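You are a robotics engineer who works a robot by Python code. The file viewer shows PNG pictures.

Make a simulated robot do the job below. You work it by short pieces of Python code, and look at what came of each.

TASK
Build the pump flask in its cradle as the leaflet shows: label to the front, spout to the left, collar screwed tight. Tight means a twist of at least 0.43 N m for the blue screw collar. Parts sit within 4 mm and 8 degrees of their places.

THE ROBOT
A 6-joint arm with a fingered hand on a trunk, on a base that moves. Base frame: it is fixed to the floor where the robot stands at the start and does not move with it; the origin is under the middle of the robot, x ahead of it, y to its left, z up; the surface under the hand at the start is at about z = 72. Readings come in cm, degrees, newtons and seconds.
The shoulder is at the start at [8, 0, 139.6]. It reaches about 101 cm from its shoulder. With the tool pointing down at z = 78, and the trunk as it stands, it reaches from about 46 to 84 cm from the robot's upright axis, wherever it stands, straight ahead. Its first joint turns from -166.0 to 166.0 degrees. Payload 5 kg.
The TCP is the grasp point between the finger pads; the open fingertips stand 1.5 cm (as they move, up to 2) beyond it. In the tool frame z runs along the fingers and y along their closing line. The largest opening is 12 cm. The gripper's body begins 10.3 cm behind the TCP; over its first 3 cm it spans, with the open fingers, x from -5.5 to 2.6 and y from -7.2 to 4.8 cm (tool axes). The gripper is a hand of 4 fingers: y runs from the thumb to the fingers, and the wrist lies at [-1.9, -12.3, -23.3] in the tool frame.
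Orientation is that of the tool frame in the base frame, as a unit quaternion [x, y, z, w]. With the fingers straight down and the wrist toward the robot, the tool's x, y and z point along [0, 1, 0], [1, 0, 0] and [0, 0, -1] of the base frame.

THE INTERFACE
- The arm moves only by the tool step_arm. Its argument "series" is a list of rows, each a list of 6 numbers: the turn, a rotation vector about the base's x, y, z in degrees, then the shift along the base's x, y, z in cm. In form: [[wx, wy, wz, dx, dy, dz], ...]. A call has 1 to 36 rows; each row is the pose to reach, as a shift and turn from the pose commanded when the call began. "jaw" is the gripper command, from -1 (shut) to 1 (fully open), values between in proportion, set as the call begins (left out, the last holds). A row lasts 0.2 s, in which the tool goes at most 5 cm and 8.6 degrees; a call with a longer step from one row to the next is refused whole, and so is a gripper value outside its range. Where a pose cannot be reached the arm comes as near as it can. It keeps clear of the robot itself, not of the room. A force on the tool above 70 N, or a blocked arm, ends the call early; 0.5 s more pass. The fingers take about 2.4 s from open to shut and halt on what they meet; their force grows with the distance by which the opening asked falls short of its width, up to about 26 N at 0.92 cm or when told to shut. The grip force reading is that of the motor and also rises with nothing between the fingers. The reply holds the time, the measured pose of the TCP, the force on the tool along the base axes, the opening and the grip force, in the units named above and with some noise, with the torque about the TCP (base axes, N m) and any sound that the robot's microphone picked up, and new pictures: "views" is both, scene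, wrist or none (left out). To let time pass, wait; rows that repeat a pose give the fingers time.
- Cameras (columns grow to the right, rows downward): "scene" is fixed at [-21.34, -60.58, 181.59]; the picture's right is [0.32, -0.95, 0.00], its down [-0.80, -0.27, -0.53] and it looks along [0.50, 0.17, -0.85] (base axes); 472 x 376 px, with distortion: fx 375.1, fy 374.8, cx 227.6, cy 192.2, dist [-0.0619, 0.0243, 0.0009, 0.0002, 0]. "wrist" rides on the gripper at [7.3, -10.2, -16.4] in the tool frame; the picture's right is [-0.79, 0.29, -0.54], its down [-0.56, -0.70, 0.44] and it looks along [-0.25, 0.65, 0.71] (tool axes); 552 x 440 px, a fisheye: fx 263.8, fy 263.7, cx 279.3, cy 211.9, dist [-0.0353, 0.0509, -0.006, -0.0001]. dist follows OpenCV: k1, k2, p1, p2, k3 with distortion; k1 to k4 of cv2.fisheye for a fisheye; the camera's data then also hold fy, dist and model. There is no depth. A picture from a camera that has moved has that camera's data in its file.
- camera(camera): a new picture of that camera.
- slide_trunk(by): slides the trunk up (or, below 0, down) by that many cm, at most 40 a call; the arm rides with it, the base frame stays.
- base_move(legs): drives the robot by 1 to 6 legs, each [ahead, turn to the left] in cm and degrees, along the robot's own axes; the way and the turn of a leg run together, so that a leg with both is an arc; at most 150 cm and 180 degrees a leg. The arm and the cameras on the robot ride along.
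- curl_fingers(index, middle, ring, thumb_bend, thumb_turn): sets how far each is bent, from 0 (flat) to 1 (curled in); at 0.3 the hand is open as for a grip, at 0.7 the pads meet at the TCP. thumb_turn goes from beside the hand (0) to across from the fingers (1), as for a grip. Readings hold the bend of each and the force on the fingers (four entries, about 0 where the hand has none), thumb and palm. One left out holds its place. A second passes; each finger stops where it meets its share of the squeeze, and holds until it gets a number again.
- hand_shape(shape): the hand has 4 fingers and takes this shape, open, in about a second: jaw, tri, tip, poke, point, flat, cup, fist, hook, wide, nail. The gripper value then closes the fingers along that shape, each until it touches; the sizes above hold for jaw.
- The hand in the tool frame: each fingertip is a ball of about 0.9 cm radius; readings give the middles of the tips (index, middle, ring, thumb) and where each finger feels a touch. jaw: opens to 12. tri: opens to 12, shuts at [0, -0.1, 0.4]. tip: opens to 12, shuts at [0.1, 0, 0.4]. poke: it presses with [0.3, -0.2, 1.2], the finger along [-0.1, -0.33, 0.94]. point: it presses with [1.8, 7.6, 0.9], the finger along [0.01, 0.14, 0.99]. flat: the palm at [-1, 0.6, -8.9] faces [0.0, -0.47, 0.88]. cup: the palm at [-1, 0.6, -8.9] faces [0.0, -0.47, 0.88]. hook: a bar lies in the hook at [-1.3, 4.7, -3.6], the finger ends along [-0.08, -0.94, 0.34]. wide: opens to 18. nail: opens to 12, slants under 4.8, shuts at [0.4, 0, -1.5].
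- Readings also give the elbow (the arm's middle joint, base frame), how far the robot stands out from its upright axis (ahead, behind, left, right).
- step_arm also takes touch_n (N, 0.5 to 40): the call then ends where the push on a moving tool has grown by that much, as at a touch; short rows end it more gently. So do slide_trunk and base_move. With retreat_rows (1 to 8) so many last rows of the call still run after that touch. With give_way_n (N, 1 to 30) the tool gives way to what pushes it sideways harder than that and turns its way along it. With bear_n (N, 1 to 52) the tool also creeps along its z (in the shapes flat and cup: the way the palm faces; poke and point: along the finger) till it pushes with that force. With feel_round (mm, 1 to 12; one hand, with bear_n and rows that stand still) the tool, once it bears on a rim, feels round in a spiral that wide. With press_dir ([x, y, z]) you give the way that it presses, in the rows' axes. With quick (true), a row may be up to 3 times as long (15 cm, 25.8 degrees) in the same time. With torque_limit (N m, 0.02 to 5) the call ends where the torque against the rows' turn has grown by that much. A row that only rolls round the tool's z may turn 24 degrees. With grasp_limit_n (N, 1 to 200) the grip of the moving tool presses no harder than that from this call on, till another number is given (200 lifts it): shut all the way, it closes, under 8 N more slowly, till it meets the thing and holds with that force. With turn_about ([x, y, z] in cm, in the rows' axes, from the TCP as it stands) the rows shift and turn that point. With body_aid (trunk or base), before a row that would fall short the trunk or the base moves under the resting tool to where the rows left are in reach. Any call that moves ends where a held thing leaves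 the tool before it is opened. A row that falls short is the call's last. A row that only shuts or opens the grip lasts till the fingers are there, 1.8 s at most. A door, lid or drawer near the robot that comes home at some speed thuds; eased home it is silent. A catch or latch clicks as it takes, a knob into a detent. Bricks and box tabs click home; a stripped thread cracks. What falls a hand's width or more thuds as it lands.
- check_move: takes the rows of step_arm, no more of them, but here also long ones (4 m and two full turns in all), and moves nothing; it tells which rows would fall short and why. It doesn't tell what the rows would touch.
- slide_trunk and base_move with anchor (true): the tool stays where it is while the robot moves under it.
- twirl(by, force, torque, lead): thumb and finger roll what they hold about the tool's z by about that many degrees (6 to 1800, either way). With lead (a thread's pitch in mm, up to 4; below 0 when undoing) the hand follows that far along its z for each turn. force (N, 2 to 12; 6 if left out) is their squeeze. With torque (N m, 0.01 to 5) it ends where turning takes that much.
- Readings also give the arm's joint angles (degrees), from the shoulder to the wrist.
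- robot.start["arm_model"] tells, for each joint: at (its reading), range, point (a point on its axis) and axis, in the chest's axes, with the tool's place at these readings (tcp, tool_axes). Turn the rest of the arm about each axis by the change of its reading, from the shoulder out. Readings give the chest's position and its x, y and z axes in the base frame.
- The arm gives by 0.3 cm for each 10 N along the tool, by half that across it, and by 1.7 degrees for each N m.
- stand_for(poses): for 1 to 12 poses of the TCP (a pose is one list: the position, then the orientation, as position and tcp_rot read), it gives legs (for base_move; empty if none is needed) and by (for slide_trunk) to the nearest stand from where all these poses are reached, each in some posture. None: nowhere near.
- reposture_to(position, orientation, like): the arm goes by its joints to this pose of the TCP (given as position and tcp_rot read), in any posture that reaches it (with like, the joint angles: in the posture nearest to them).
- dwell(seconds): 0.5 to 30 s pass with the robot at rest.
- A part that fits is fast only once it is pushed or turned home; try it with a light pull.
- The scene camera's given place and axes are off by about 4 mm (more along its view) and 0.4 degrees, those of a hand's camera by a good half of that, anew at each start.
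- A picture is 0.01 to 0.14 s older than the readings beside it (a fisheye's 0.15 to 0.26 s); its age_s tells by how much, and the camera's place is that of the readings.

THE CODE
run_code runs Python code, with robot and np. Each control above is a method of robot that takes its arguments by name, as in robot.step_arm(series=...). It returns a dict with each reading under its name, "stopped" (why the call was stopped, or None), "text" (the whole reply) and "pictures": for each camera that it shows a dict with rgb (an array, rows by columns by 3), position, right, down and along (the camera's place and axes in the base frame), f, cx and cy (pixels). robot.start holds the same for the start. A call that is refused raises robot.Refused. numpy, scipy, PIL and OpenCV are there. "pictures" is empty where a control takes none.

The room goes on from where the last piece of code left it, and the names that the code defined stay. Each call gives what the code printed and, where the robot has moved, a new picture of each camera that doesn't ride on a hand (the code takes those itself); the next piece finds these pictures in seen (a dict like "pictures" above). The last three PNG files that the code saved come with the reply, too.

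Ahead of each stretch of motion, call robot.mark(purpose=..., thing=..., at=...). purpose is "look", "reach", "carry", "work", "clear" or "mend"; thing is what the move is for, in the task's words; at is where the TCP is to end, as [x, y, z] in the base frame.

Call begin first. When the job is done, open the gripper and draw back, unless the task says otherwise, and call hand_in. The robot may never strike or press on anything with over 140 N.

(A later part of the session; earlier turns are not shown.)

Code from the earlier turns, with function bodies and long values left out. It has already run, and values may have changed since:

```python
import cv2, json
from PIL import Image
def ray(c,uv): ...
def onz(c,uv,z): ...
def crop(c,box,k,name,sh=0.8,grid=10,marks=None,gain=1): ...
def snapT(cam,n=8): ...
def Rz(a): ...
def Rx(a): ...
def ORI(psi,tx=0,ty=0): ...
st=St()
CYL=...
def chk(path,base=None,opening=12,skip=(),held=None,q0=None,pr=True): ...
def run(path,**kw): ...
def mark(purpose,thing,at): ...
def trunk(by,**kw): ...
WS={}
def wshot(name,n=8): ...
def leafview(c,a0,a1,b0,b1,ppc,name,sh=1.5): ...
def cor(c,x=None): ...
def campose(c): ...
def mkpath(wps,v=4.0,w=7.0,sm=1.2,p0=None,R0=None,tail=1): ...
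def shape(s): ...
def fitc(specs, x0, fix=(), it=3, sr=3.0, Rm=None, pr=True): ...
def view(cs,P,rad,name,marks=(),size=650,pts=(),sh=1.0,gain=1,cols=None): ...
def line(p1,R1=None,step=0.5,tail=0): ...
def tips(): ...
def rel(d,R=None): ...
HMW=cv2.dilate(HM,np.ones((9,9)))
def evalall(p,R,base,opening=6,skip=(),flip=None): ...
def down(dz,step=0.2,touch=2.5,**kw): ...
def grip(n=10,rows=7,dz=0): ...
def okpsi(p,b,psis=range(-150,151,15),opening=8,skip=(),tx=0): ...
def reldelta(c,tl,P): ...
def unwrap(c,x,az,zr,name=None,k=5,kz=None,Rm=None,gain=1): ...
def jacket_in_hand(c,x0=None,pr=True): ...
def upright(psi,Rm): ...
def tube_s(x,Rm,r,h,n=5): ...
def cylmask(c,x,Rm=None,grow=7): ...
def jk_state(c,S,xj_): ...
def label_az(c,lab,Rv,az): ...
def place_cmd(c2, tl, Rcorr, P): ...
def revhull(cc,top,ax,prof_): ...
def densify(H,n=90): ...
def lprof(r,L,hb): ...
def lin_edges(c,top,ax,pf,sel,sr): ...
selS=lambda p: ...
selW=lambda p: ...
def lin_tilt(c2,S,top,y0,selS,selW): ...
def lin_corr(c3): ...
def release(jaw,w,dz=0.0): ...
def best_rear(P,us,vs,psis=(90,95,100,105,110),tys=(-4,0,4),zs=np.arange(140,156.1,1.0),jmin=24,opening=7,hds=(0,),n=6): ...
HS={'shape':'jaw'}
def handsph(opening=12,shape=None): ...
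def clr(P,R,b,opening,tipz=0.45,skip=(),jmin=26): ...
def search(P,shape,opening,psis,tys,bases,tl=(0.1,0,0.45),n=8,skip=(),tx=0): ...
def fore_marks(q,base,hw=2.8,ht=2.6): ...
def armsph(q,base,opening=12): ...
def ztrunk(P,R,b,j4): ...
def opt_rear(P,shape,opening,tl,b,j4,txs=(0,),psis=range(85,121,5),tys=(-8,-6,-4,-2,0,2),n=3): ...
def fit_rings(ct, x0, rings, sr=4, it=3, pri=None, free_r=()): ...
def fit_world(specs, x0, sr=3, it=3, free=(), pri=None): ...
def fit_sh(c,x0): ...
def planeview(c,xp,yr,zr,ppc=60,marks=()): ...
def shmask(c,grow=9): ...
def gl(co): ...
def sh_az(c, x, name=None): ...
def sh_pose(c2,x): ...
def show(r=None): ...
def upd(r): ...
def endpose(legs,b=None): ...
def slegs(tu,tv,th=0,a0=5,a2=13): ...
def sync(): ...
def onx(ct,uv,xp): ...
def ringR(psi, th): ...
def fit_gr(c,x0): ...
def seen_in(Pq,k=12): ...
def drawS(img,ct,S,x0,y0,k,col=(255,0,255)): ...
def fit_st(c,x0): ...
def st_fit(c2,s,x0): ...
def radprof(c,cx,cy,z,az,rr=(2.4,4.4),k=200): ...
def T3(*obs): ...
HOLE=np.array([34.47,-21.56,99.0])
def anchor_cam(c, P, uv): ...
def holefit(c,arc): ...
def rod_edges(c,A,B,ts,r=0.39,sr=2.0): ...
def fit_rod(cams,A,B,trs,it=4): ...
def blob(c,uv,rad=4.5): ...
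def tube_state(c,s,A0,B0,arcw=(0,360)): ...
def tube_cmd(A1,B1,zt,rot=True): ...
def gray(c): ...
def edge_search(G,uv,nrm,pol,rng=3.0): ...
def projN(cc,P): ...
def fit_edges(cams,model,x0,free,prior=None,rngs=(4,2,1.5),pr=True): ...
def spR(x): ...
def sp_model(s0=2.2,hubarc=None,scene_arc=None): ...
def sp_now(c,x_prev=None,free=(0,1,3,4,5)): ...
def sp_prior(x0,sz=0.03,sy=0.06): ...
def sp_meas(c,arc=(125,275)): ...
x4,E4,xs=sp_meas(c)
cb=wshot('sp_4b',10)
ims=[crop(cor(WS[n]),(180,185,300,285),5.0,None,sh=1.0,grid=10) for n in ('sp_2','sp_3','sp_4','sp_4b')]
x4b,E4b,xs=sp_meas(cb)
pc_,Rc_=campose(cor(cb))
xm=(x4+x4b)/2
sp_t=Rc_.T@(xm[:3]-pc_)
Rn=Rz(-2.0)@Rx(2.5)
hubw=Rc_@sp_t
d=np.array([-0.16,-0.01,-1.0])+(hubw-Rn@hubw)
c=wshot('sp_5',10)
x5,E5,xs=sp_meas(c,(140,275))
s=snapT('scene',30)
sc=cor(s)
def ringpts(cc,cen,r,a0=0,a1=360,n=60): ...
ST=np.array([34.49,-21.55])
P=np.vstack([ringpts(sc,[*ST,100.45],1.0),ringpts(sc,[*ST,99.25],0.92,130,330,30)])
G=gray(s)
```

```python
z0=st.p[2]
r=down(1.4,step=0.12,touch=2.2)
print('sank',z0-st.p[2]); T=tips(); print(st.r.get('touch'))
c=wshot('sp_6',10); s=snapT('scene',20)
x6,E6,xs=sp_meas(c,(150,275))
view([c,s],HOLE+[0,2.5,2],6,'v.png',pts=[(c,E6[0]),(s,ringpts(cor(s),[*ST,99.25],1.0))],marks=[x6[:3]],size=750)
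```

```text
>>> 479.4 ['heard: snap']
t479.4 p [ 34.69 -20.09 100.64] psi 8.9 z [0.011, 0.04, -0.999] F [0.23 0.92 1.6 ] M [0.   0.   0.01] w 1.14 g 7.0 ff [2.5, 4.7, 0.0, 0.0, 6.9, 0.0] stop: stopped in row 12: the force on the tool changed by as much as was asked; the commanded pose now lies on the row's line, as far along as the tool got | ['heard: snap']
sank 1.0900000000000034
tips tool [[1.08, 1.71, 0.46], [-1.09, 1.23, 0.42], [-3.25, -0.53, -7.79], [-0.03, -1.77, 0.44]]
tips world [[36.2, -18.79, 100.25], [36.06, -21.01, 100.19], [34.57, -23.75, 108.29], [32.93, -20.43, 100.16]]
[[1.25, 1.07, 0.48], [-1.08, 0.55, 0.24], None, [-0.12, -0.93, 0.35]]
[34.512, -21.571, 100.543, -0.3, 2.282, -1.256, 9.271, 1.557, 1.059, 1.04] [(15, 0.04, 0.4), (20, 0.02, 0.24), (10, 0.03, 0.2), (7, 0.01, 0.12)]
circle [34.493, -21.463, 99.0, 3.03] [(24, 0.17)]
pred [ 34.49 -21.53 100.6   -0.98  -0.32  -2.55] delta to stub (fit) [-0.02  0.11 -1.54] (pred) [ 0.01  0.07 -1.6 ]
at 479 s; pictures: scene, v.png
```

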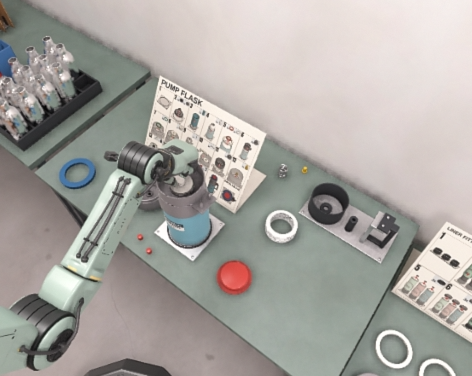

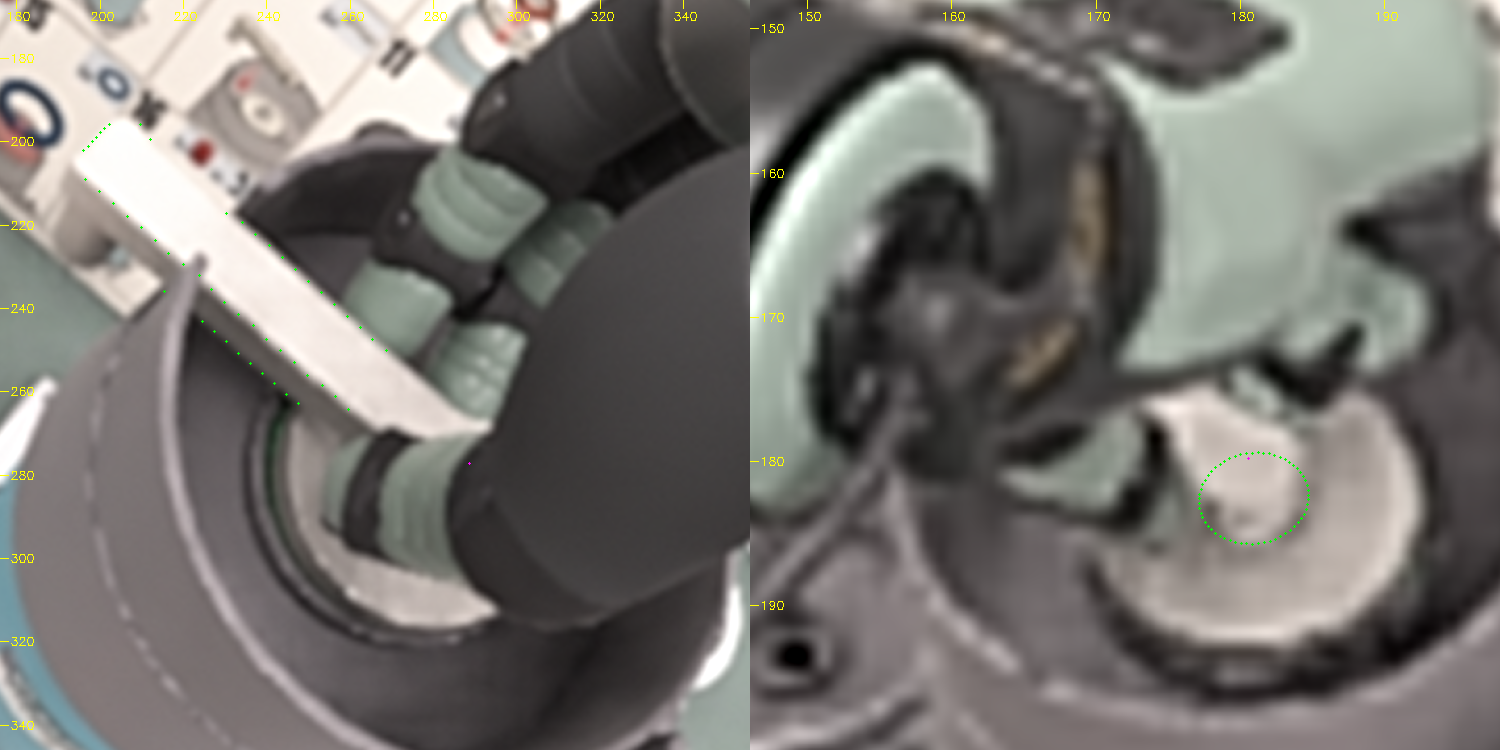

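```python
Hc=np.array([35.85,-2.2,76.0]); L=seen_in(Hc,200); print(L)
```

```text
[(20, 'plate_set', 46, -138), (23, 'plate_cr', 54, -138), (24, 'pad_set', 35, -133), (24, 'st_c', 40, 130), (25, 'pad_p2', 36, -133), (27, 'pad_p', 41, -132), (27, 'st_h', 46, 131), (28, 'pad_done', 45, -133), (28, 'plate_done', 59, -140), (30, 'sp_1', 33, 168), (30, 'sp_2', 33, 167), (33, 'sp_0', 40, 167), (34, 'jk_p3', 72, -133), (35, 'jk_p2', 73, -133), (36, 'jk_p', 74, -136), (37, 'wr_p3', 67, -137), (38, 'jk_done', 74, -132), (38, 'wr_p2', 68, -136), (41, 'ln_p4', 64, -136), (42, 'ln_p2', 64, -135), (42, 'ln_p3', 64, -136), (43, 'gr_p3', 56, -129), (43, 'gr_p4', 55, -128), (43, 'gr_r', 55, -129), (43, 'or_done', 62, -132), (43, 'or_p3', 62, -132), (43, 'or_p4', 62, -132), (43, 'wr_p', 70, -138), (44, 'gr_p2', 56, -129), (44, 'or_p2', 63, -131), (45, 'or_p', 64, -131), (45, 'sp_6', 66, -134), (45, 't12', 65, -134), (45, 'wr_done', 71, -137), (46, 'ln_done', 67, -136), (46, 'sp_5', 67, -135), (46, 'st_p2', 64, -131), (46, 'st_r', 64, -132), (46, 'st_t3', 65, -131), (46, 'st_t4', 63, -132), (46, 'st_t5', 63, -132), (47, 'gr_0', 79, 175), (47, 'sp_4', 68, -135), (47, 'sp_4b', 68, -135), (47, 'st_p', 65, -131), (47, 'st_t2', 64, -131), (47, 't11', 66, -134), (47, 't13', 66, -134), (48, 'sp_3', 68, -135), (48, 'st_t', 65, -131), (49, 'gr_p', 65, -131), (49, 'sh_done', 56, -121), (49, 'sh_p3', 56, -121), (49, 'sh_p4', 56, -121), (49, 'sh_p5', 56, -121), (49, 'sh_p6', 56, -121), (49, 'sh_pull', 56, -121), (50, 'gr_done', 70, -139), (50, 'sh_pull2', 56, -121), (50, 'st_done', 67, -94), (51, 'sh_p2', 58, -121), (53, 'over1', 56, -75), (53, 'pad_h0', 32, -48), (53, 'sh_p', 62, -126), (54, 'over2', 55, -74), (56, 'ln_p1', 71, -135), (60, 'ln_p', 72, -134), (64, 't10', 73, -132), (66, 't9', 74, -132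), (66, 'tb_p3', 74, -132), (67, 'tb_p2', 73, -133), (70, 'jk_c', 25, -89), (70, 'tb_p', 74, -134), (72, 'jk_l', 28, -89), (73, 'jk_h', 29, -89)]
at 479 s; pictures: none, as the robot has not moved
```

```python
view([WS[n] for n in ('plate_set','plate_done','pad_p','st_c','st_h','jk_p3')],Hc,7.5,'v.png',size=520,cols=3,gain=1.4)
ims=[]
for n in ('L0','L1','L2b'):
    ims.append(leafview(WS[n],0.62,1.0,0.32,0.64,42,None))
Image.fromarray(np.vstack(ims)).save('leaf.png')
```

```text
at 479 s; pictures: v.png, leaf.png
```

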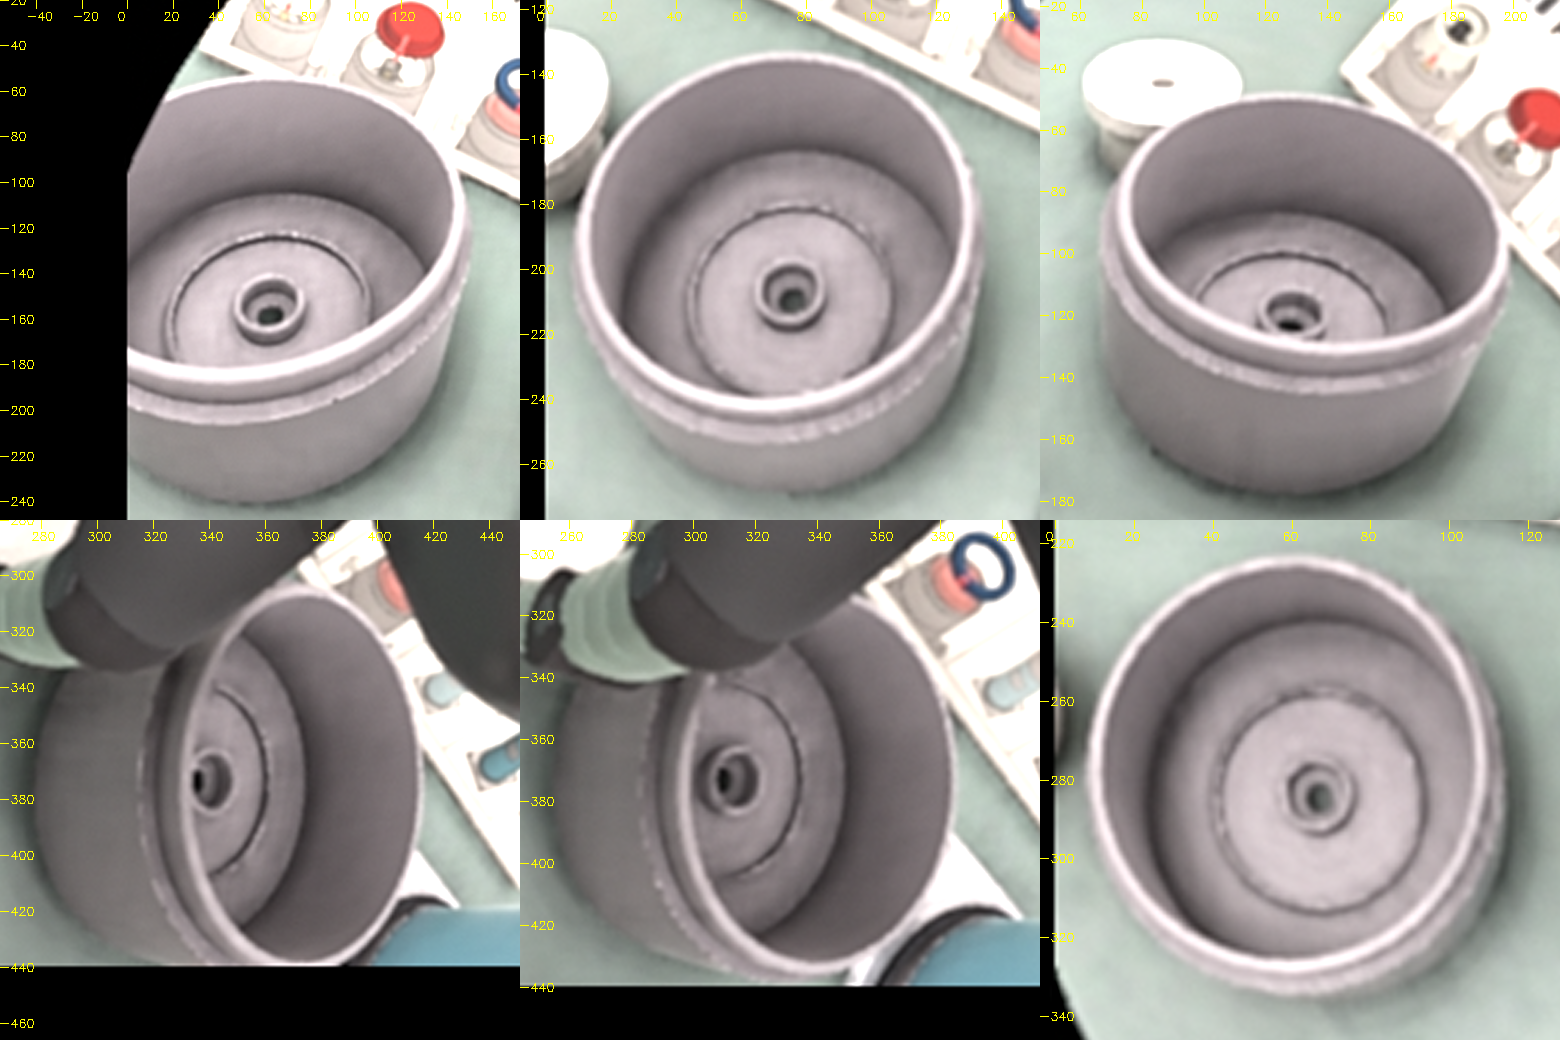

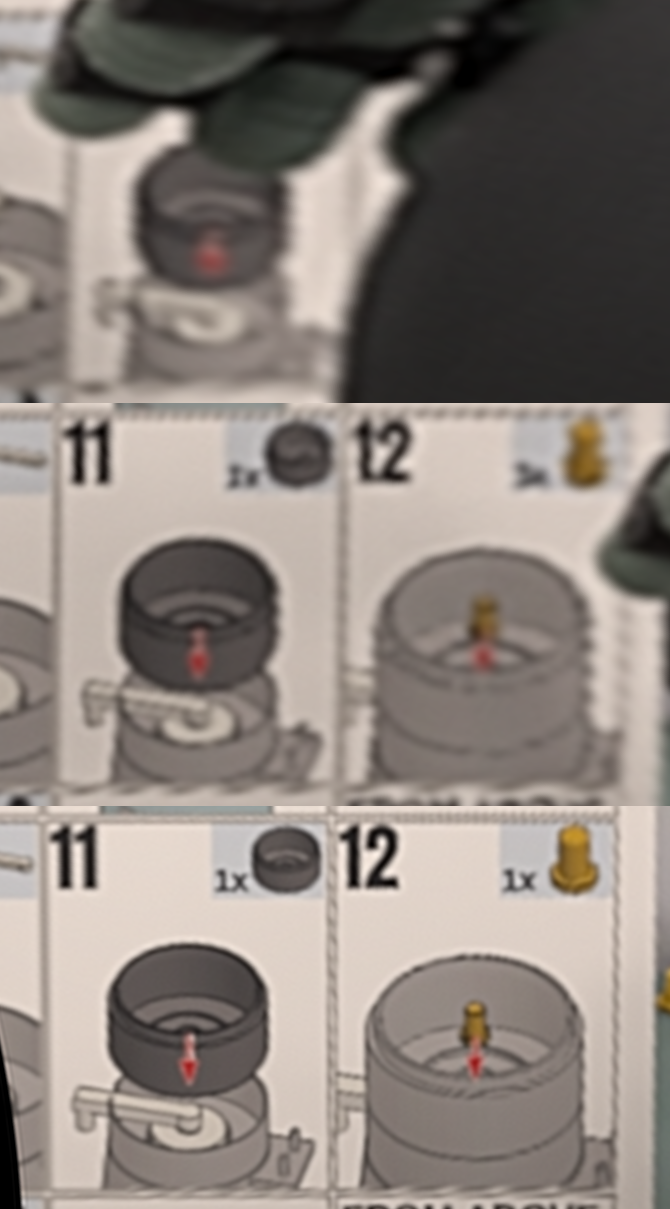

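```python
def centre_from_rim(c,arc=(0,360)):
    return fitc([(c,'r+',arc)],[35.85,-2.2,78.5,5.73],fix=(2,3),sr=4,pr=True)[0]
def zr_on_axis(c,cen,uv,r):
    # height of a point seen at uv lying at radius r from the axis; both solutions
    cc=cor(c); D=ray(cc,np.array(uv,float))[0]; o=cc['position']; a=D[:2]@D[:2]; b=2*(o[:2]-cen[:2])@D[:2]; k=(o[:2]-cen[:2])@(o[:2]-cen[:2])-r*r
    q=b*b-4*a*k
    if q<0: return None
    return [round(float(o[2]+D[2]*(-b+sg*np.sqrt(q))/(2*a)),2) for sg in (-1,1)]
cen={}
for n,arc in (('plate_set',(-130,60)),('plate_done',(0,360)),('pad_p',(0,360)),('st_h',(-110,150)),('jk_p3',(0,360)),('sp_0',(120,250))):
    cen[n]=centre_from_rim(WS[n],arc)
ims=[]
for n in ('plate_set','pad_p','plate_done','st_h'):
    cc=cor(WS[n]); ce=cen[n]
    P=np.vstack([ringpts(cc,[ce[0],ce[1],z],r,n=k) for z,r,k in ((78.5,5.73,60),(77.3,6.4,60),(72.0,6.4,60),(73.0,5.55,60),(73.6,1.0,16))])
    view([WS[n]],Hc,7.5,'tmp.png',size=760,gain=1.4,pts=[(WS[n],P)]); ims.append(np.array(Image.open('tmp.png')))
Image.fromarray(np.vstack([np.hstack(ims[:2]),np.hstack(ims[2:])])).save('v.png')
```

```text
circle [36.086, -2.101, 78.5, 5.73] [(48, 0.13)]
circle [36.112, -2.128, 78.5, 5.73] [(90, 0.26)]
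circle [35.918, -2.341, 78.5, 5.73] [(90, 0.3)]
circle [35.909, -2.22, 78.5, 5.73] [(48, 0.18)]
circle [36.035, -2.209, 78.5, 5.73] [(90, 0.12)]
circle [35.824, -2.206, 78.5, 5.73] [(24, 0.14)]
at 479 s; pictures: tmp.png, v.png
```

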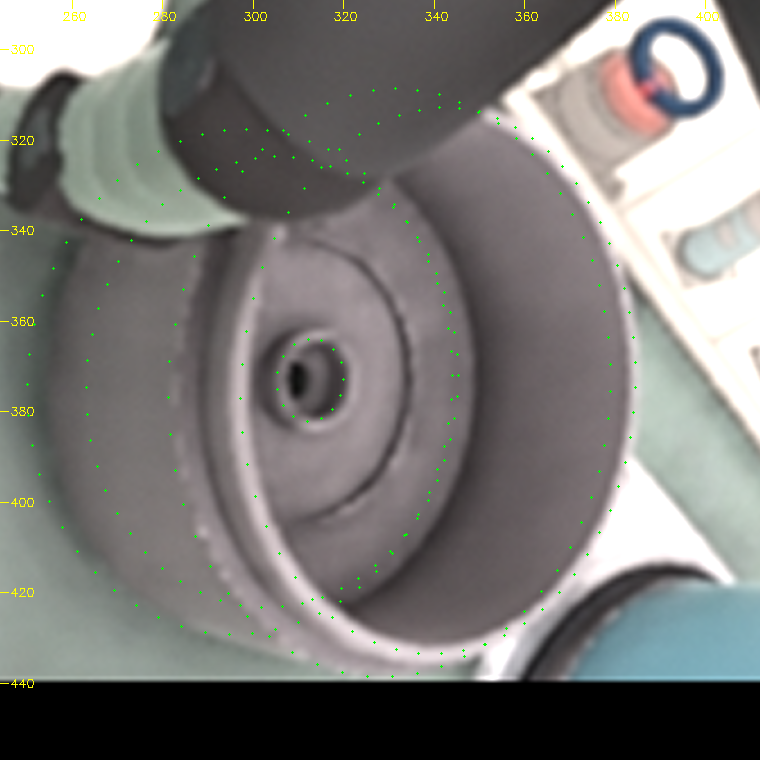

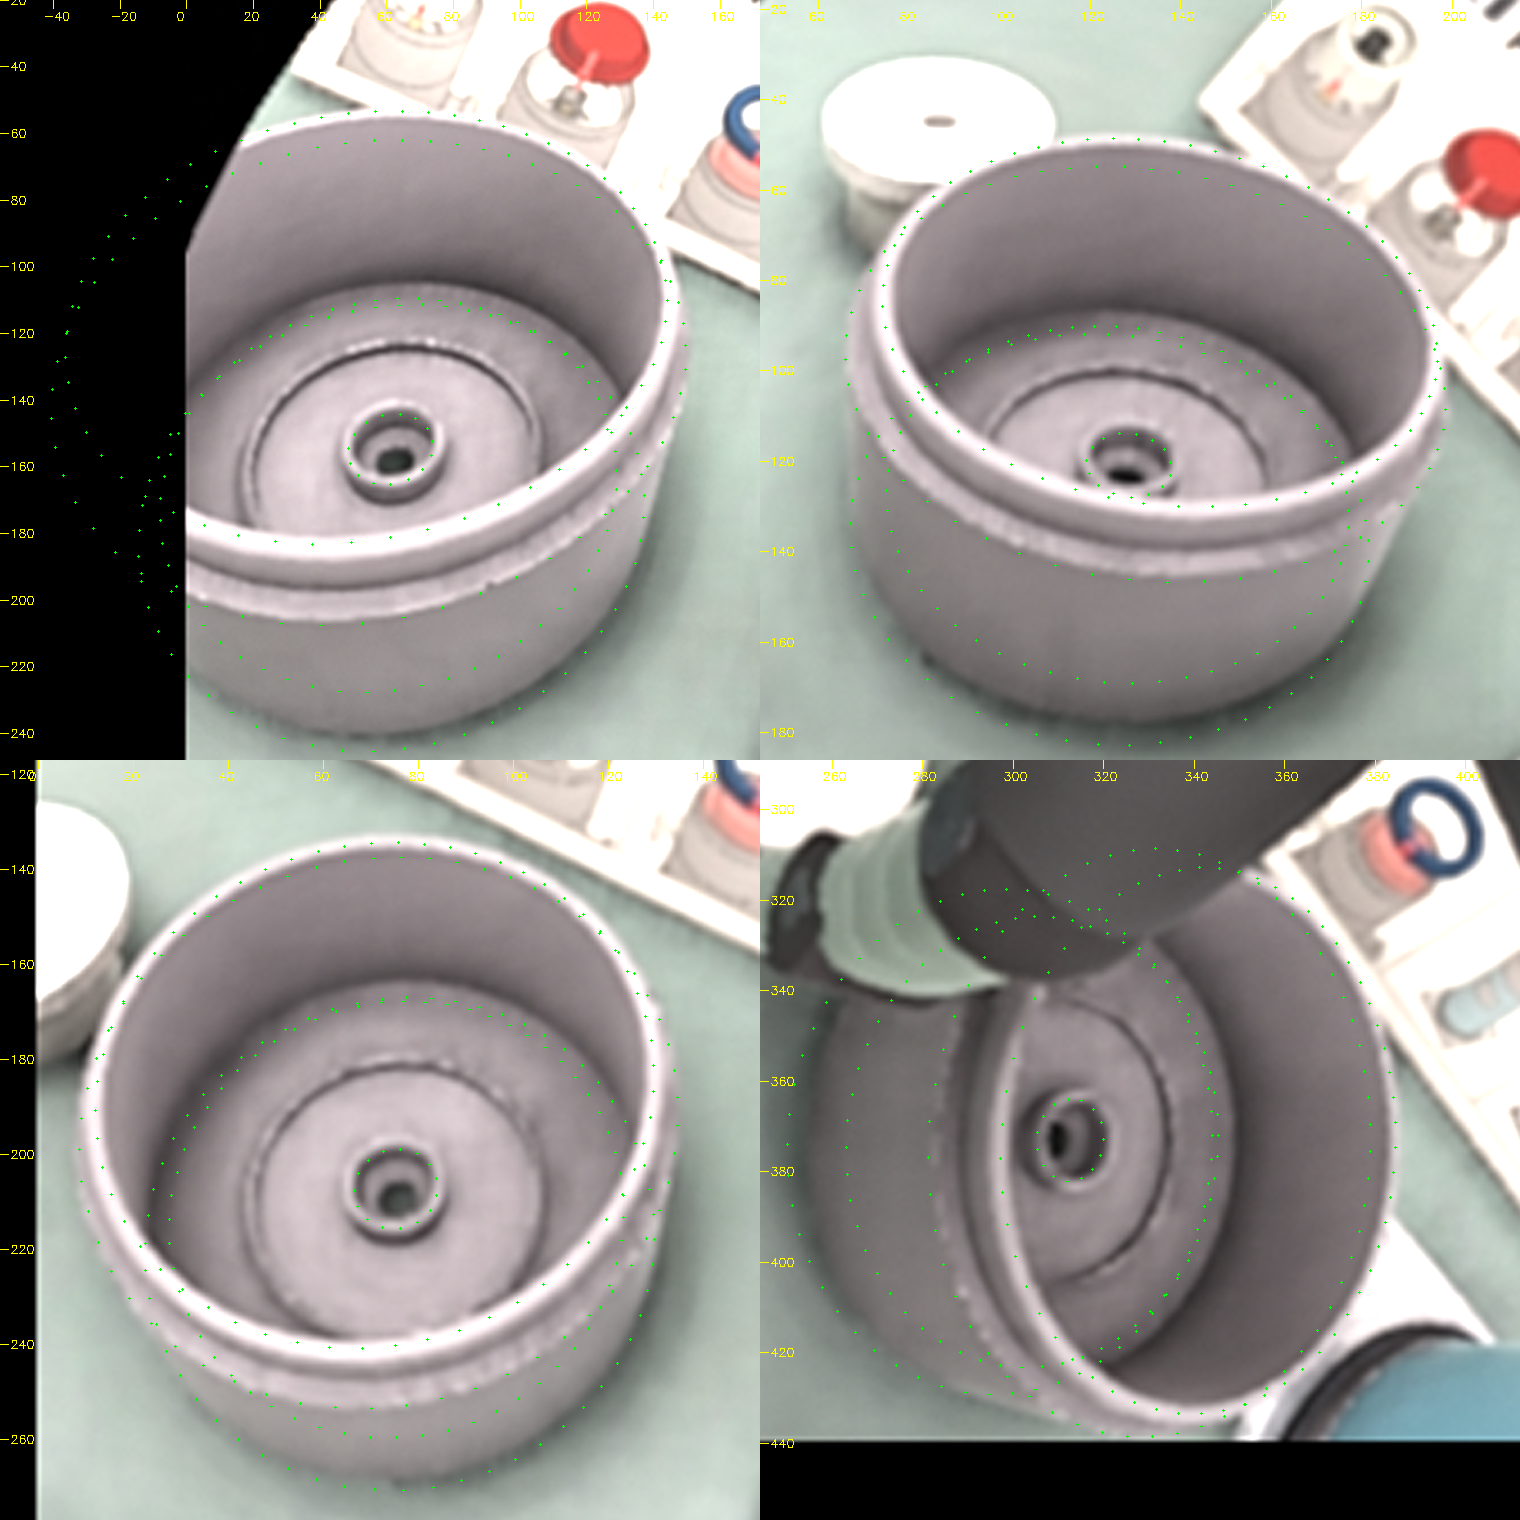

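```python
CYL['spout']=[34.5,-13.3,1.3,100.6]
for legs in ([[12,-12]],[[15,-16]],[[18,-20]],[[23,-24]]):
    b=endpose(legs); print(legs,np.round(b,1))
    for zt in (155.7,152):
        b=np.array(b,float); b=np.r_[b[:3],zt]
        print('  ',zt,'head',okpsi([35.85,-2.2,76.3],b,range(-90,91,15),13,('head',)),'over',okpsi([34.5,-21.5,109],b,range(-90,91,15),13,('flask','spout')))
```

```text
[[12, -12]] [-19.7 -33.2  13.1]
   155.7 head [-15, 0, 15] over [-45, -30, -15, 0, 15, 30, 45, 60, 75]
   152 head [-45, -30, -15, 0, 15] over [-30, -15, 0, 15, 30, 45, 60]
[[15, -16]] [-16.8 -32.8   9.1]
   155.7 head [-30, -15, 0, 15] over [-45, -30, -15, 0, 15, 30, 45, 60, 75]
   152 head [-45, -30, -15, 0, 15] over [-30, -15, 0, 15, 30, 45, 60]
[[18, -20]] [-13.8 -32.5   5.1]
   155.7 head [-45, -30, -15, 0, 15] over [-30, -15, 0, 15, 30, 45, 60]
   152 head [-60, -45, -30, -15, 0, 15] over [-30, -15, 0, 15, 30, 45, 60]
[[23, -24]] [ -8.8 -32.    1.1]
   155.7 head [-60, -45, -30, -15, 0, 15] over [-30, -15, 30, 45, 60]
   152 head [-75, -60, -45, -30, -15, 0, 15] over [-15, 30, 45]
at 479 s; pictures: none, as the robot has not moved
```

```python
b=st.base.copy(); b[3]-=11
for p in ([35.85,-2.2,75],[35.85,-2.2,88],[35.85,-2.2,109],[34.5,-21.5,109],[34.5,-21.5,103.5]):
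    print(p,evalall(np.array(p,float),ORI(5,-2),b,13,('head','flask','spout'))[:1])
mark('clear','spout',[34.7,-20,106])
run([rel([0,0,0.03])]*3,jaw=-0.55); print(st.r['gripper_width'],st.r['finger forces'])
path=mkpath([(st.cp+[0,0,2.0],st.cR,1.0),(st.cp+[0,0,6.0],st.cR,2.5),(np.array([35,-14,109.]),ORI(7,-1)),(np.array([35.85,-2.0,106.]),ORI(5,-2),3)],v=3.5,tail=2)
chk(path,opening=3,skip=('spout',))
```

```text
[35.85, -2.2, 75] [{'q': array([ -6.,  29.,   0.,  45., -25., -41.,  41.]), 'arm': 18.4, 'ak': 'bracket', 'hand': 3.8, 'hk': 'leaflet', 'col': 8.0, 'jm': 43}]
[35.85, -2.2, 88] [{'q': array([ -6.,  25.,   0.,  74., -18., -64.,  29.]), 'arm': 21.6, 'ak': 'bracket', 'hand': 10.3, 'hk': 'leaflet', 'col': 7.7, 'jm': 51}]
[35.85, -2.2, 109] [{'q': array([ -6.,  34.,   0.,  95., -16., -93.,  20.]), 'arm': 28.2, 'ak': 'bracket', 'hand': 20.7, 'hk': 'leaflet', 'col': 8.3, 'jm': 22}]
[34.5, -21.5, 109] [{'q': array([ 14.,  25.,   0., 113.,  -4., -99.,   4.]), 'arm': 24.7, 'ak': 'bracket', 'hand': 11.3, 'hk': 'bracket', 'col': 7.7, 'jm': 16}]
[34.5, -21.5, 103.5] [{'q': array([ 14.,  20.,   0., 109.,  -4., -91.,   5.]), 'arm': 23.8, 'ak': 'bracket', 'hand': 7.6, 'hk': 'bracket', 'col': 7.4, 'jm': 24}]
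t481.1 p [ 34.66 -20.22 100.69] psi 8.9 z [0.011, 0.04, -0.999] F [ 0.22 -0.35  0.3 ] M [ 0.01 -0.02 -0.01] w 2.74 g 0.0 ff [0.0, 0.0, 0.0, 0.1, 0.2, 0.0] stop: None | []
2.74 [0.0, 0.0, 0.0, 0.1, 0.2, 0.0]
rows 16 bad [] col 7.0 maxdq 3.5 qend [ -6.  26.   0.  83. -17. -75.  26.] 
   [(('hand', 'flask'), (-0.9, 2)), (('hand', 'bracket'), (5.4, 0)), (('arm', 'flask'), (19.3, 0)), (('hand', 'leaflet'), (21.6, 0)), (('arm', 'bracket'), (22.7, 0))]
at 481 s; pictures: scene
```

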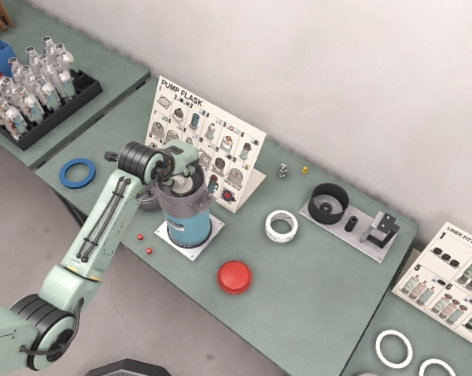

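```python
run(path[:6]) if False else None
mark('reach','head',[35.85,-2.0,75.5])
run(path)
shape('wide'); HS['shape']='wide'
s=snapT('scene',12); c=wshot('sp_done',8)
view([s,c],HOLE+[0,3,1],10,'v.png')
T=tips()
```

```text
t484.4 p [ 35.8   -2.12 105.99] psi 5.3 z [0.028, 0.006, -1.0] F [ 0.38 -0.51 -0.4 ] M [0.01 0.   0.  ] w 2.73 g 0.0 ff [0.1, 0.0, 0.0, 0.1, 0.1, 0.1] stop: None | []
t485.3 p [ 35.82  -2.15 106.  ] psi 5.2 z [0.027, 0.008, -1.0] F [0.73 0.03 0.6 ] M [ 0.01 -0.02  0.  ] w 17.2 g 0.0 ff [0.1, 0.1, 0.1, 0.0, 0.1, 0.0] stop: None | []
[[0.79, 9.5, -1.66], [-1.36, 9.66, -1.63], [-3.7, 9.15, -1.83], [-0.26, -9.81, -1.65]] [0.16, 0.17, 0.18, 0.0, 1.0]
tips tool [[0.79, 9.5, -1.66], [-1.36, 9.66, -1.63], [-3.7, 9.15, -1.83], [-0.26, -9.81, -1.65]]
tips world [[45.14, -0.52, 107.91], [45.5, -2.65, 107.87], [45.2, -5.03, 108.05], [26.02, -3.36, 107.36]]
at 485 s; pictures: scene, v.png
```

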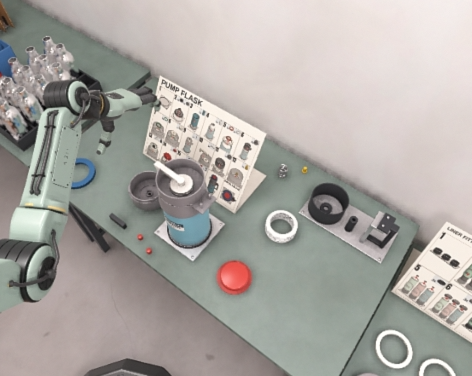

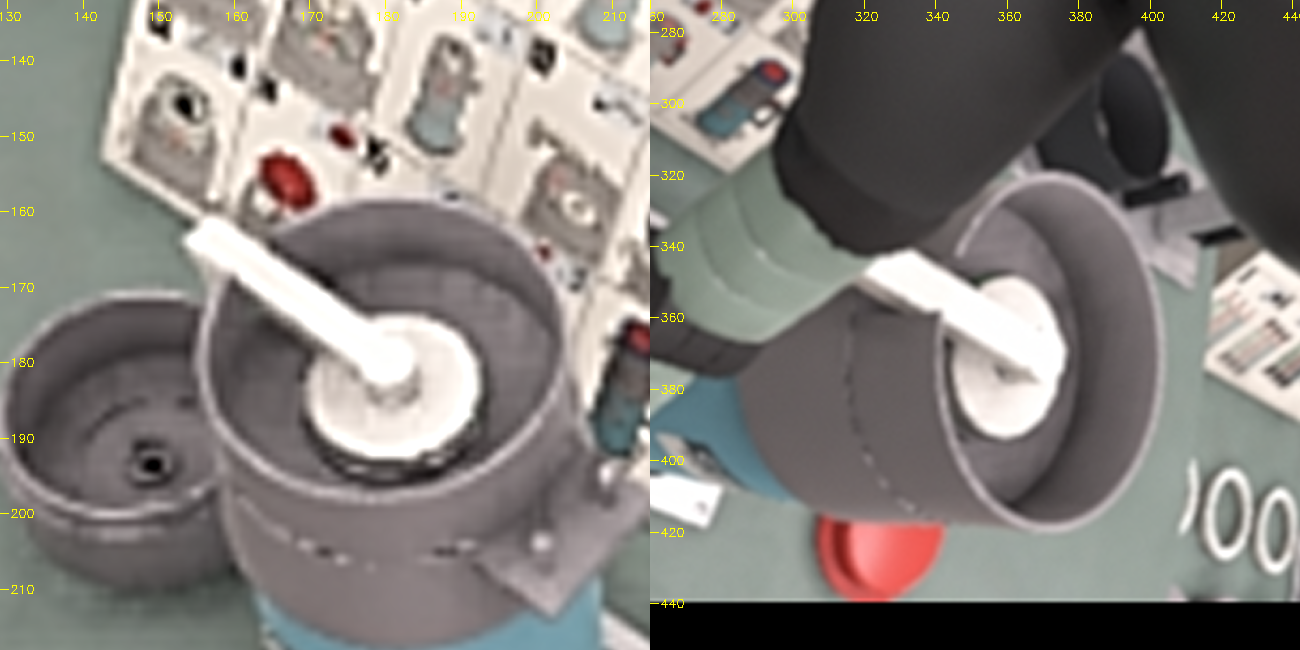

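```python
for z in (100.2,100.5,100.8): print(onz(cor(s),(155.5,162.9),z).round(2),onz(cor(s),(180.3,180.0),z).round(2))
xh=fitc([(c,'r+',(100,330))],[35.85,-2.2,78.5,5.73],fix=(2,3),sr=4)[0]
trunk(-11)
pt=np.array([xh[0],xh[1]+0.25,81.0])
path=mkpath([(pt+[0,0,4],st.cR,4),(pt,st.cR,2)],v=4,tail=3); chk(path,opening=15.5,skip=('head',))
```

```text
[ 34.73 -12.39 100.2 ] [ 34.57 -21.4  100.2 ]
[ 34.59 -12.58 100.5 ] [ 34.44 -21.55 100.5 ]
[ 34.46 -12.77 100.8 ] [ 34.31 -21.71 100.8 ]
circle [36.115, -2.323, 78.5, 5.73] [(58, 0.0)]
t487.3 p [35.77 -2.14 95.08] psi 5.2 z [0.027, 0.008, -1.0] F [-0.72  0.61 -0.3 ] M [-0.01  0.03  0.  ] w 17.93 g 0.1 ff [0.1, 0.0, 0.1, 0.0, 0.0, 0.0] stop: None | []
[-31.06 -37.11  25.1  144.69]
rows 12 bad [] col 7.8 maxdq 4.8 qend [ -6.  26.   0.  60. -20. -52.  33.] 
   [(('hand', 'spout'), (4.0, 11)), (('hand', 'leaflet'), (5.7, 8)), (('hand', 'flask'), (6.5, 11)), (('hand', 'leafbase'), (6.9, 11)), (('arm', 'flask'), (7.6, 11))]
at 487 s; pictures: scene
```

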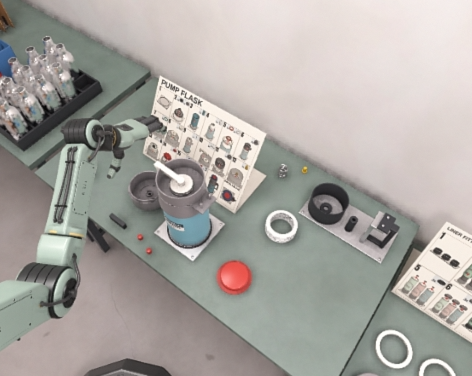

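```python
print(evalall(np.array([36,-2.1,75.0]),st.cR,st.base,15.2,('head',))[:1])
pt=np.array([36.0,-2.0,79.8])
path=mkpath([(pt+[0,0,4],st.cR,4),(pt,st.cR,2)],v=4,tail=3)
run(path,jaw=0.68)
c=wshot('hd_0',10); T=tips()
xh,Eh=fitc([(c,'r+',(0,360),dict(mask=HMW))],[35.85,-2.2,78.5,5.73],fix=(2,3),sr=6)
view([c],np.array([35.85,-2.2,77]),10,'v.png',pts=[(c,Eh[0][1])],size=900,gain=1.3)
pc_,Rc_=campose(cor(c)); print(pc_.round(2),'centre in tool',(Rc_.T@(xh[:3]-pc_)).round(2))
```

```text
[{'q': array([ -6.,  30.,   0.,  44., -24., -40.,  40.]), 'arm': 6.9, 'ak': 'spout', 'hand': 2.9, 'hk': 'leaflet', 'col': 8.0, 'jm': 42}]
t489.8 p [35.96 -1.96 79.72] psi 4.9 z [0.034, 0.004, -0.999] F [-0.54 -0.28  0.1 ] M [0.02 0.01 0.03] w 15.12 g 0.0 ff [0.0, 0.0, 0.0, 0.1, 0.0, 0.0] stop: None | []
tips tool [[0.79, 8.44, -0.6], [-1.37, 8.41, -0.63], [-3.63, 8.47, -0.92], [-0.03, -8.6, -0.66]]
tips world [[44.24, -0.42, 80.55], [44.39, -2.58, 80.58], [44.63, -4.83, 80.87], [27.34, -2.69, 80.03]]
circle [35.916, -2.19, 78.5, 5.73] [(36, 0.22)]
[35.75 -1.88 79.73] centre in tool [-0.31  0.1   1.24]
at 490 s; pictures: scene, v.png
```

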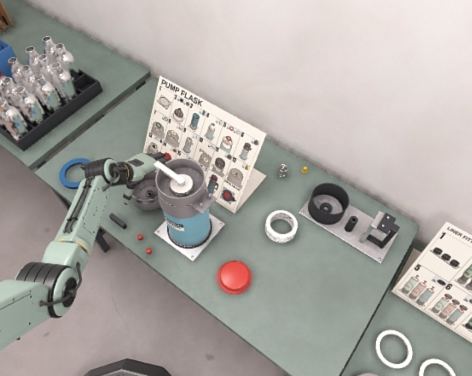

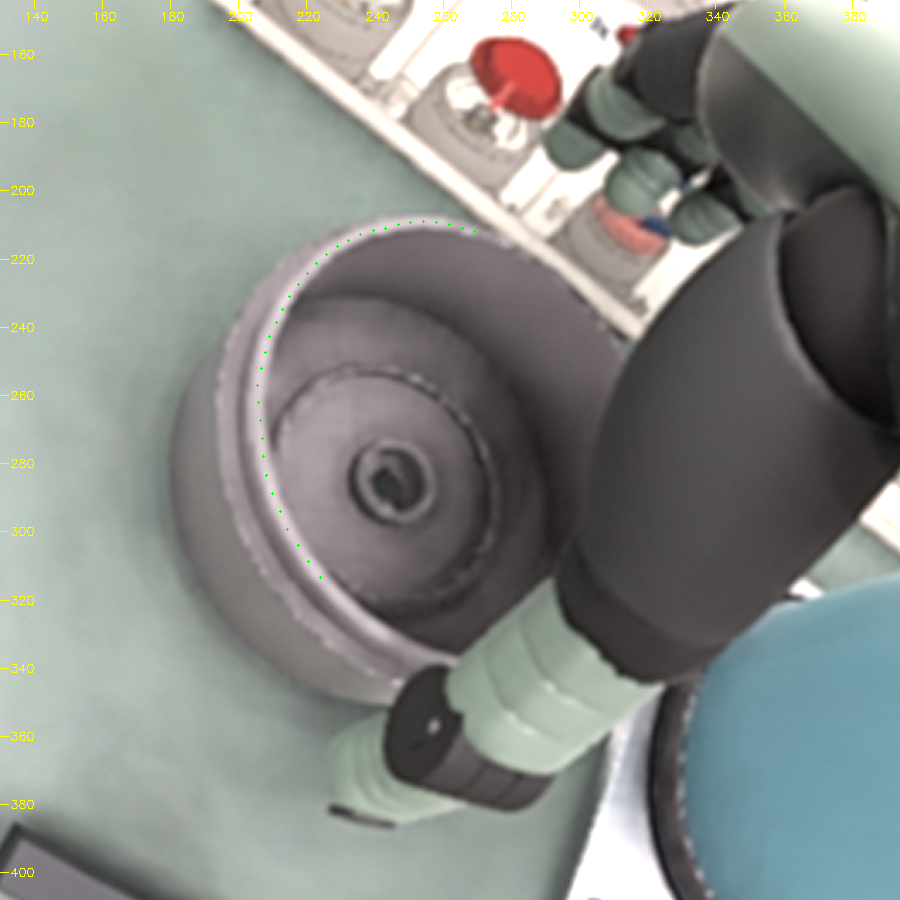

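```python
run(line(st.cp+np.array([0.2,-0.08,-3.7]),step=0.8,tail=1),jaw=0.62)
grip(9,rows=6)
c=wshot('hd_1',10)
xh1,Eh=fitc([(c,'r+',(20,190))],[35.9,-2.2,78.5,5.73],fix=(2,3),sr=5)
pc_,Rc_=campose(cor(c)); hd_t=Rc_.T@(xh1[:3]-pc_); hd_R=Rc_.T.copy(); print('centre in tool',hd_t.round(2))
view([c],np.array([35.85,-2.2,77]),10,'v.png',pts=[(c,Eh[0][1])],size=900,gain=1.3)
```

```text
t491.3 p [36.18 -2.1  75.95] psi 4.8 z [0.033, 0.002, -0.999] F [ 0.09 -0.6   0.  ] M [-0.01 -0.01 -0.04] w 14.47 g 0.1 ff [0.0, 0.0, 0.0, 0.1, 0.1, 0.0] stop: None | []
t493.5 p [35.98 -2.02 76.24] psi 4.8 z [0.032, 0.005, -0.999] F [-0.79 -0.47  4.8 ] M [ 0.01  0.15 -0.03] w 12.36 g 9.1 ff [7.6, 4.8, 0.1, 0.0, 14.3, 0.0] stop: None | []
tips tool [[0.82, 6.99, 0.31], [-1.44, 6.55, 0.47], [-3.46, 6.22, 0.04], [0.15, -7.51, -0.01]]
tips world [[42.99, -0.61, 76.11], [42.75, -2.9, 75.93], [42.58, -4.94, 76.35], [28.6, -2.5, 75.93]]
touch [[0.78, 5.81, -1.23], [-1.47, 6.02, 0.42], None, [0.11, -6.47, -1.51]] meanF [-0.1, -0.08, 2.37]
circle [35.841, -2.296, 78.5, 5.73] [(39, 0.36)]
centre in tool [-0.27 -0.18 -2.27]
at 494 s; pictures: scene, v.png
```

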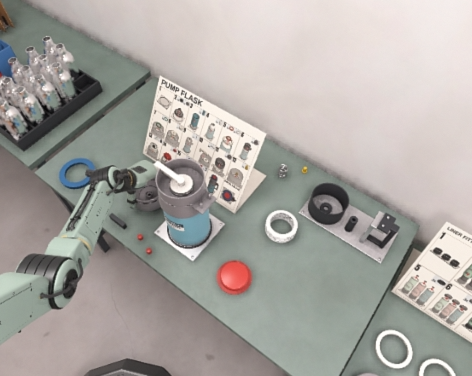

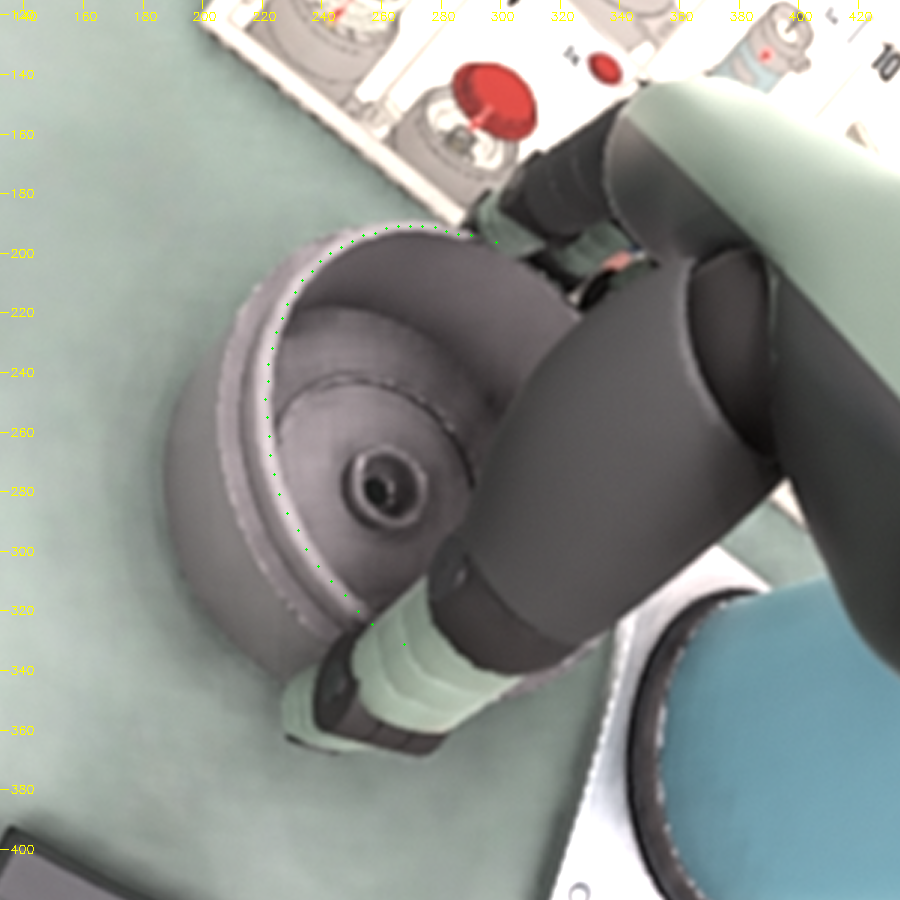

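```python
mark('carry','head',[34.7,-21.3,104.5])
run(line(st.cp+np.array([0,0,1.5]),step=0.25,tail=3)); T=tips(); print(st.r.get('touch'),st.r.get('mean force'))
c=wshot('hd_2',10)
ims=[crop(cor(WS[n]),(180,180,330,350),4.5,None,sh=1.0,grid=10,gain=1.3) for n in ('hd_1','hd_2')]
Image.fromarray(np.hstack(ims)).save('v.png')
```

```text
t495.4 p [36.13 -2.13 77.41] psi 4.8 z [0.033, 0.002, -0.999] F [ 0.44 -0.07 -1.2 ] M [-0.02  0.   -0.06] w 12.39 g 8.5 ff [6.3, 6.1, 1.4, 0.0, 13.7, 0.0] stop: None | []
tips tool [[0.89, 6.91, 0.34], [-1.44, 6.71, 0.52], [-3.54, 6.08, 0.15], [-0.12, -7.31, 0.03]]
tips world [[43.0, -0.61, 77.27], [43.01, -2.95, 77.09], [42.54, -5.1, 77.44], [28.92, -2.83, 77.11]]
[[0.83, 5.54, -1.27], [-1.46, 6.06, 0.37], [-3.31, 5.34, 0.03], [-0.1, -6.53, -1.27]] [-0.49, 0.04, -0.74]
at 495 s; pictures: scene, v.png
```

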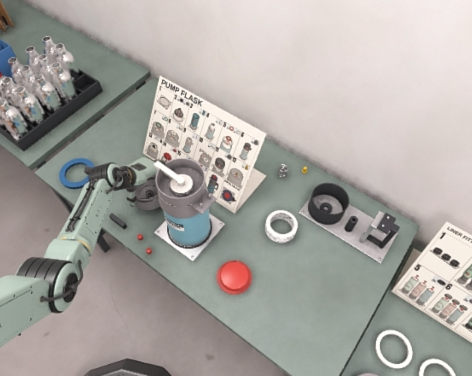

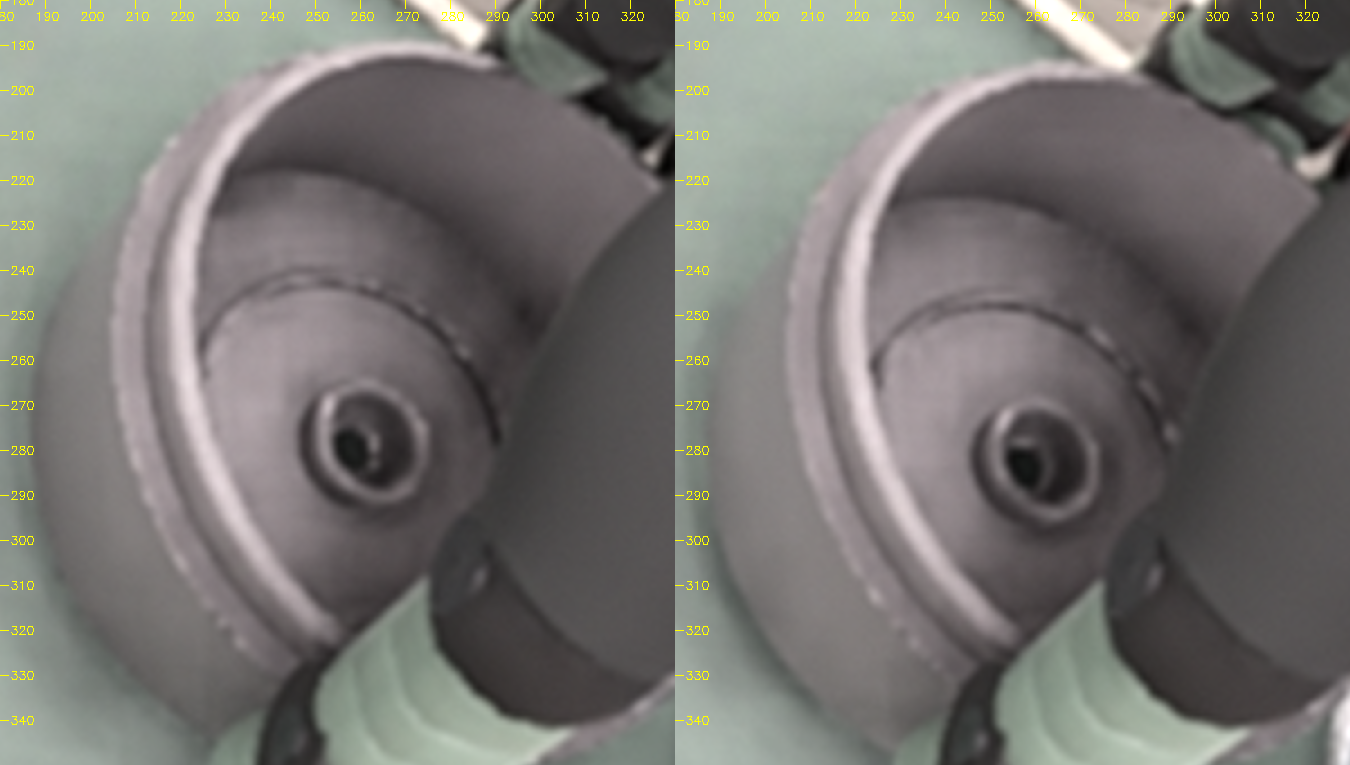

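```python
run(line(st.cp+np.array([0,0,1.5]),step=0.4,tail=3)); T=tips(); print(st.r.get('touch'),st.r.get('mean force'))
c=wshot('hd_3',10)
ims=[crop(cor(WS[n]),(180,180,330,350),4.5,None,sh=1.0,grid=10,gain=1.3) for n in ('hd_2','hd_3')]
Image.fromarray(np.hstack(ims)).save('v.png')
a=np.float32(gray(WS['hd_2'])[255:305,235:277]); b_=np.float32(gray(WS['hd_3'])[255:305,235:277])
print(cv2.findTransformECC(a,b_,np.eye(2,3,dtype=np.float32),cv2.MOTION_TRANSLATION)[1][:,2])
a=np.float32(gray(WS['hd_2'])[205:300,215:240]); b_=np.float32(gray(WS['hd_3'])[205:300,215:240])
print(cv2.findTransformECC(a,b_,np.eye(2,3,dtype=np.float32),cv2.MOTION_TRANSLATION)[1][:,2])
```

```text
t496.9 p [36.18 -2.07 78.91] psi 4.8 z [0.033, 0.002, -0.999] F [-0.25  0.13 -2.  ] M [0.   0.   0.01] w 12.44 g 9.4 ff [6.3, 5.7, 0.8, 0.1, 12.2, 0.0] stop: None | []
tips tool [[0.76, 6.94, 0.37], [-1.39, 6.6, 0.48], [-3.61, 6.1, 0.11], [0.01, -7.5, -0.02]]
tips world [[43.07, -0.71, 78.77], [42.92, -2.88, 78.65], [42.6, -5.14, 79.0], [28.74, -2.7, 78.67]]
[[0.71, 5.6, -1.28], [-1.44, 5.96, 0.49], [-3.37, 5.39, 0.01], [0.01, -6.56, -1.28]] [0.03, -0.06, -0.71]
[-0.25  0.09]
[ 0.15 -0.1 ]
at 497 s; pictures: scene, v.png
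```

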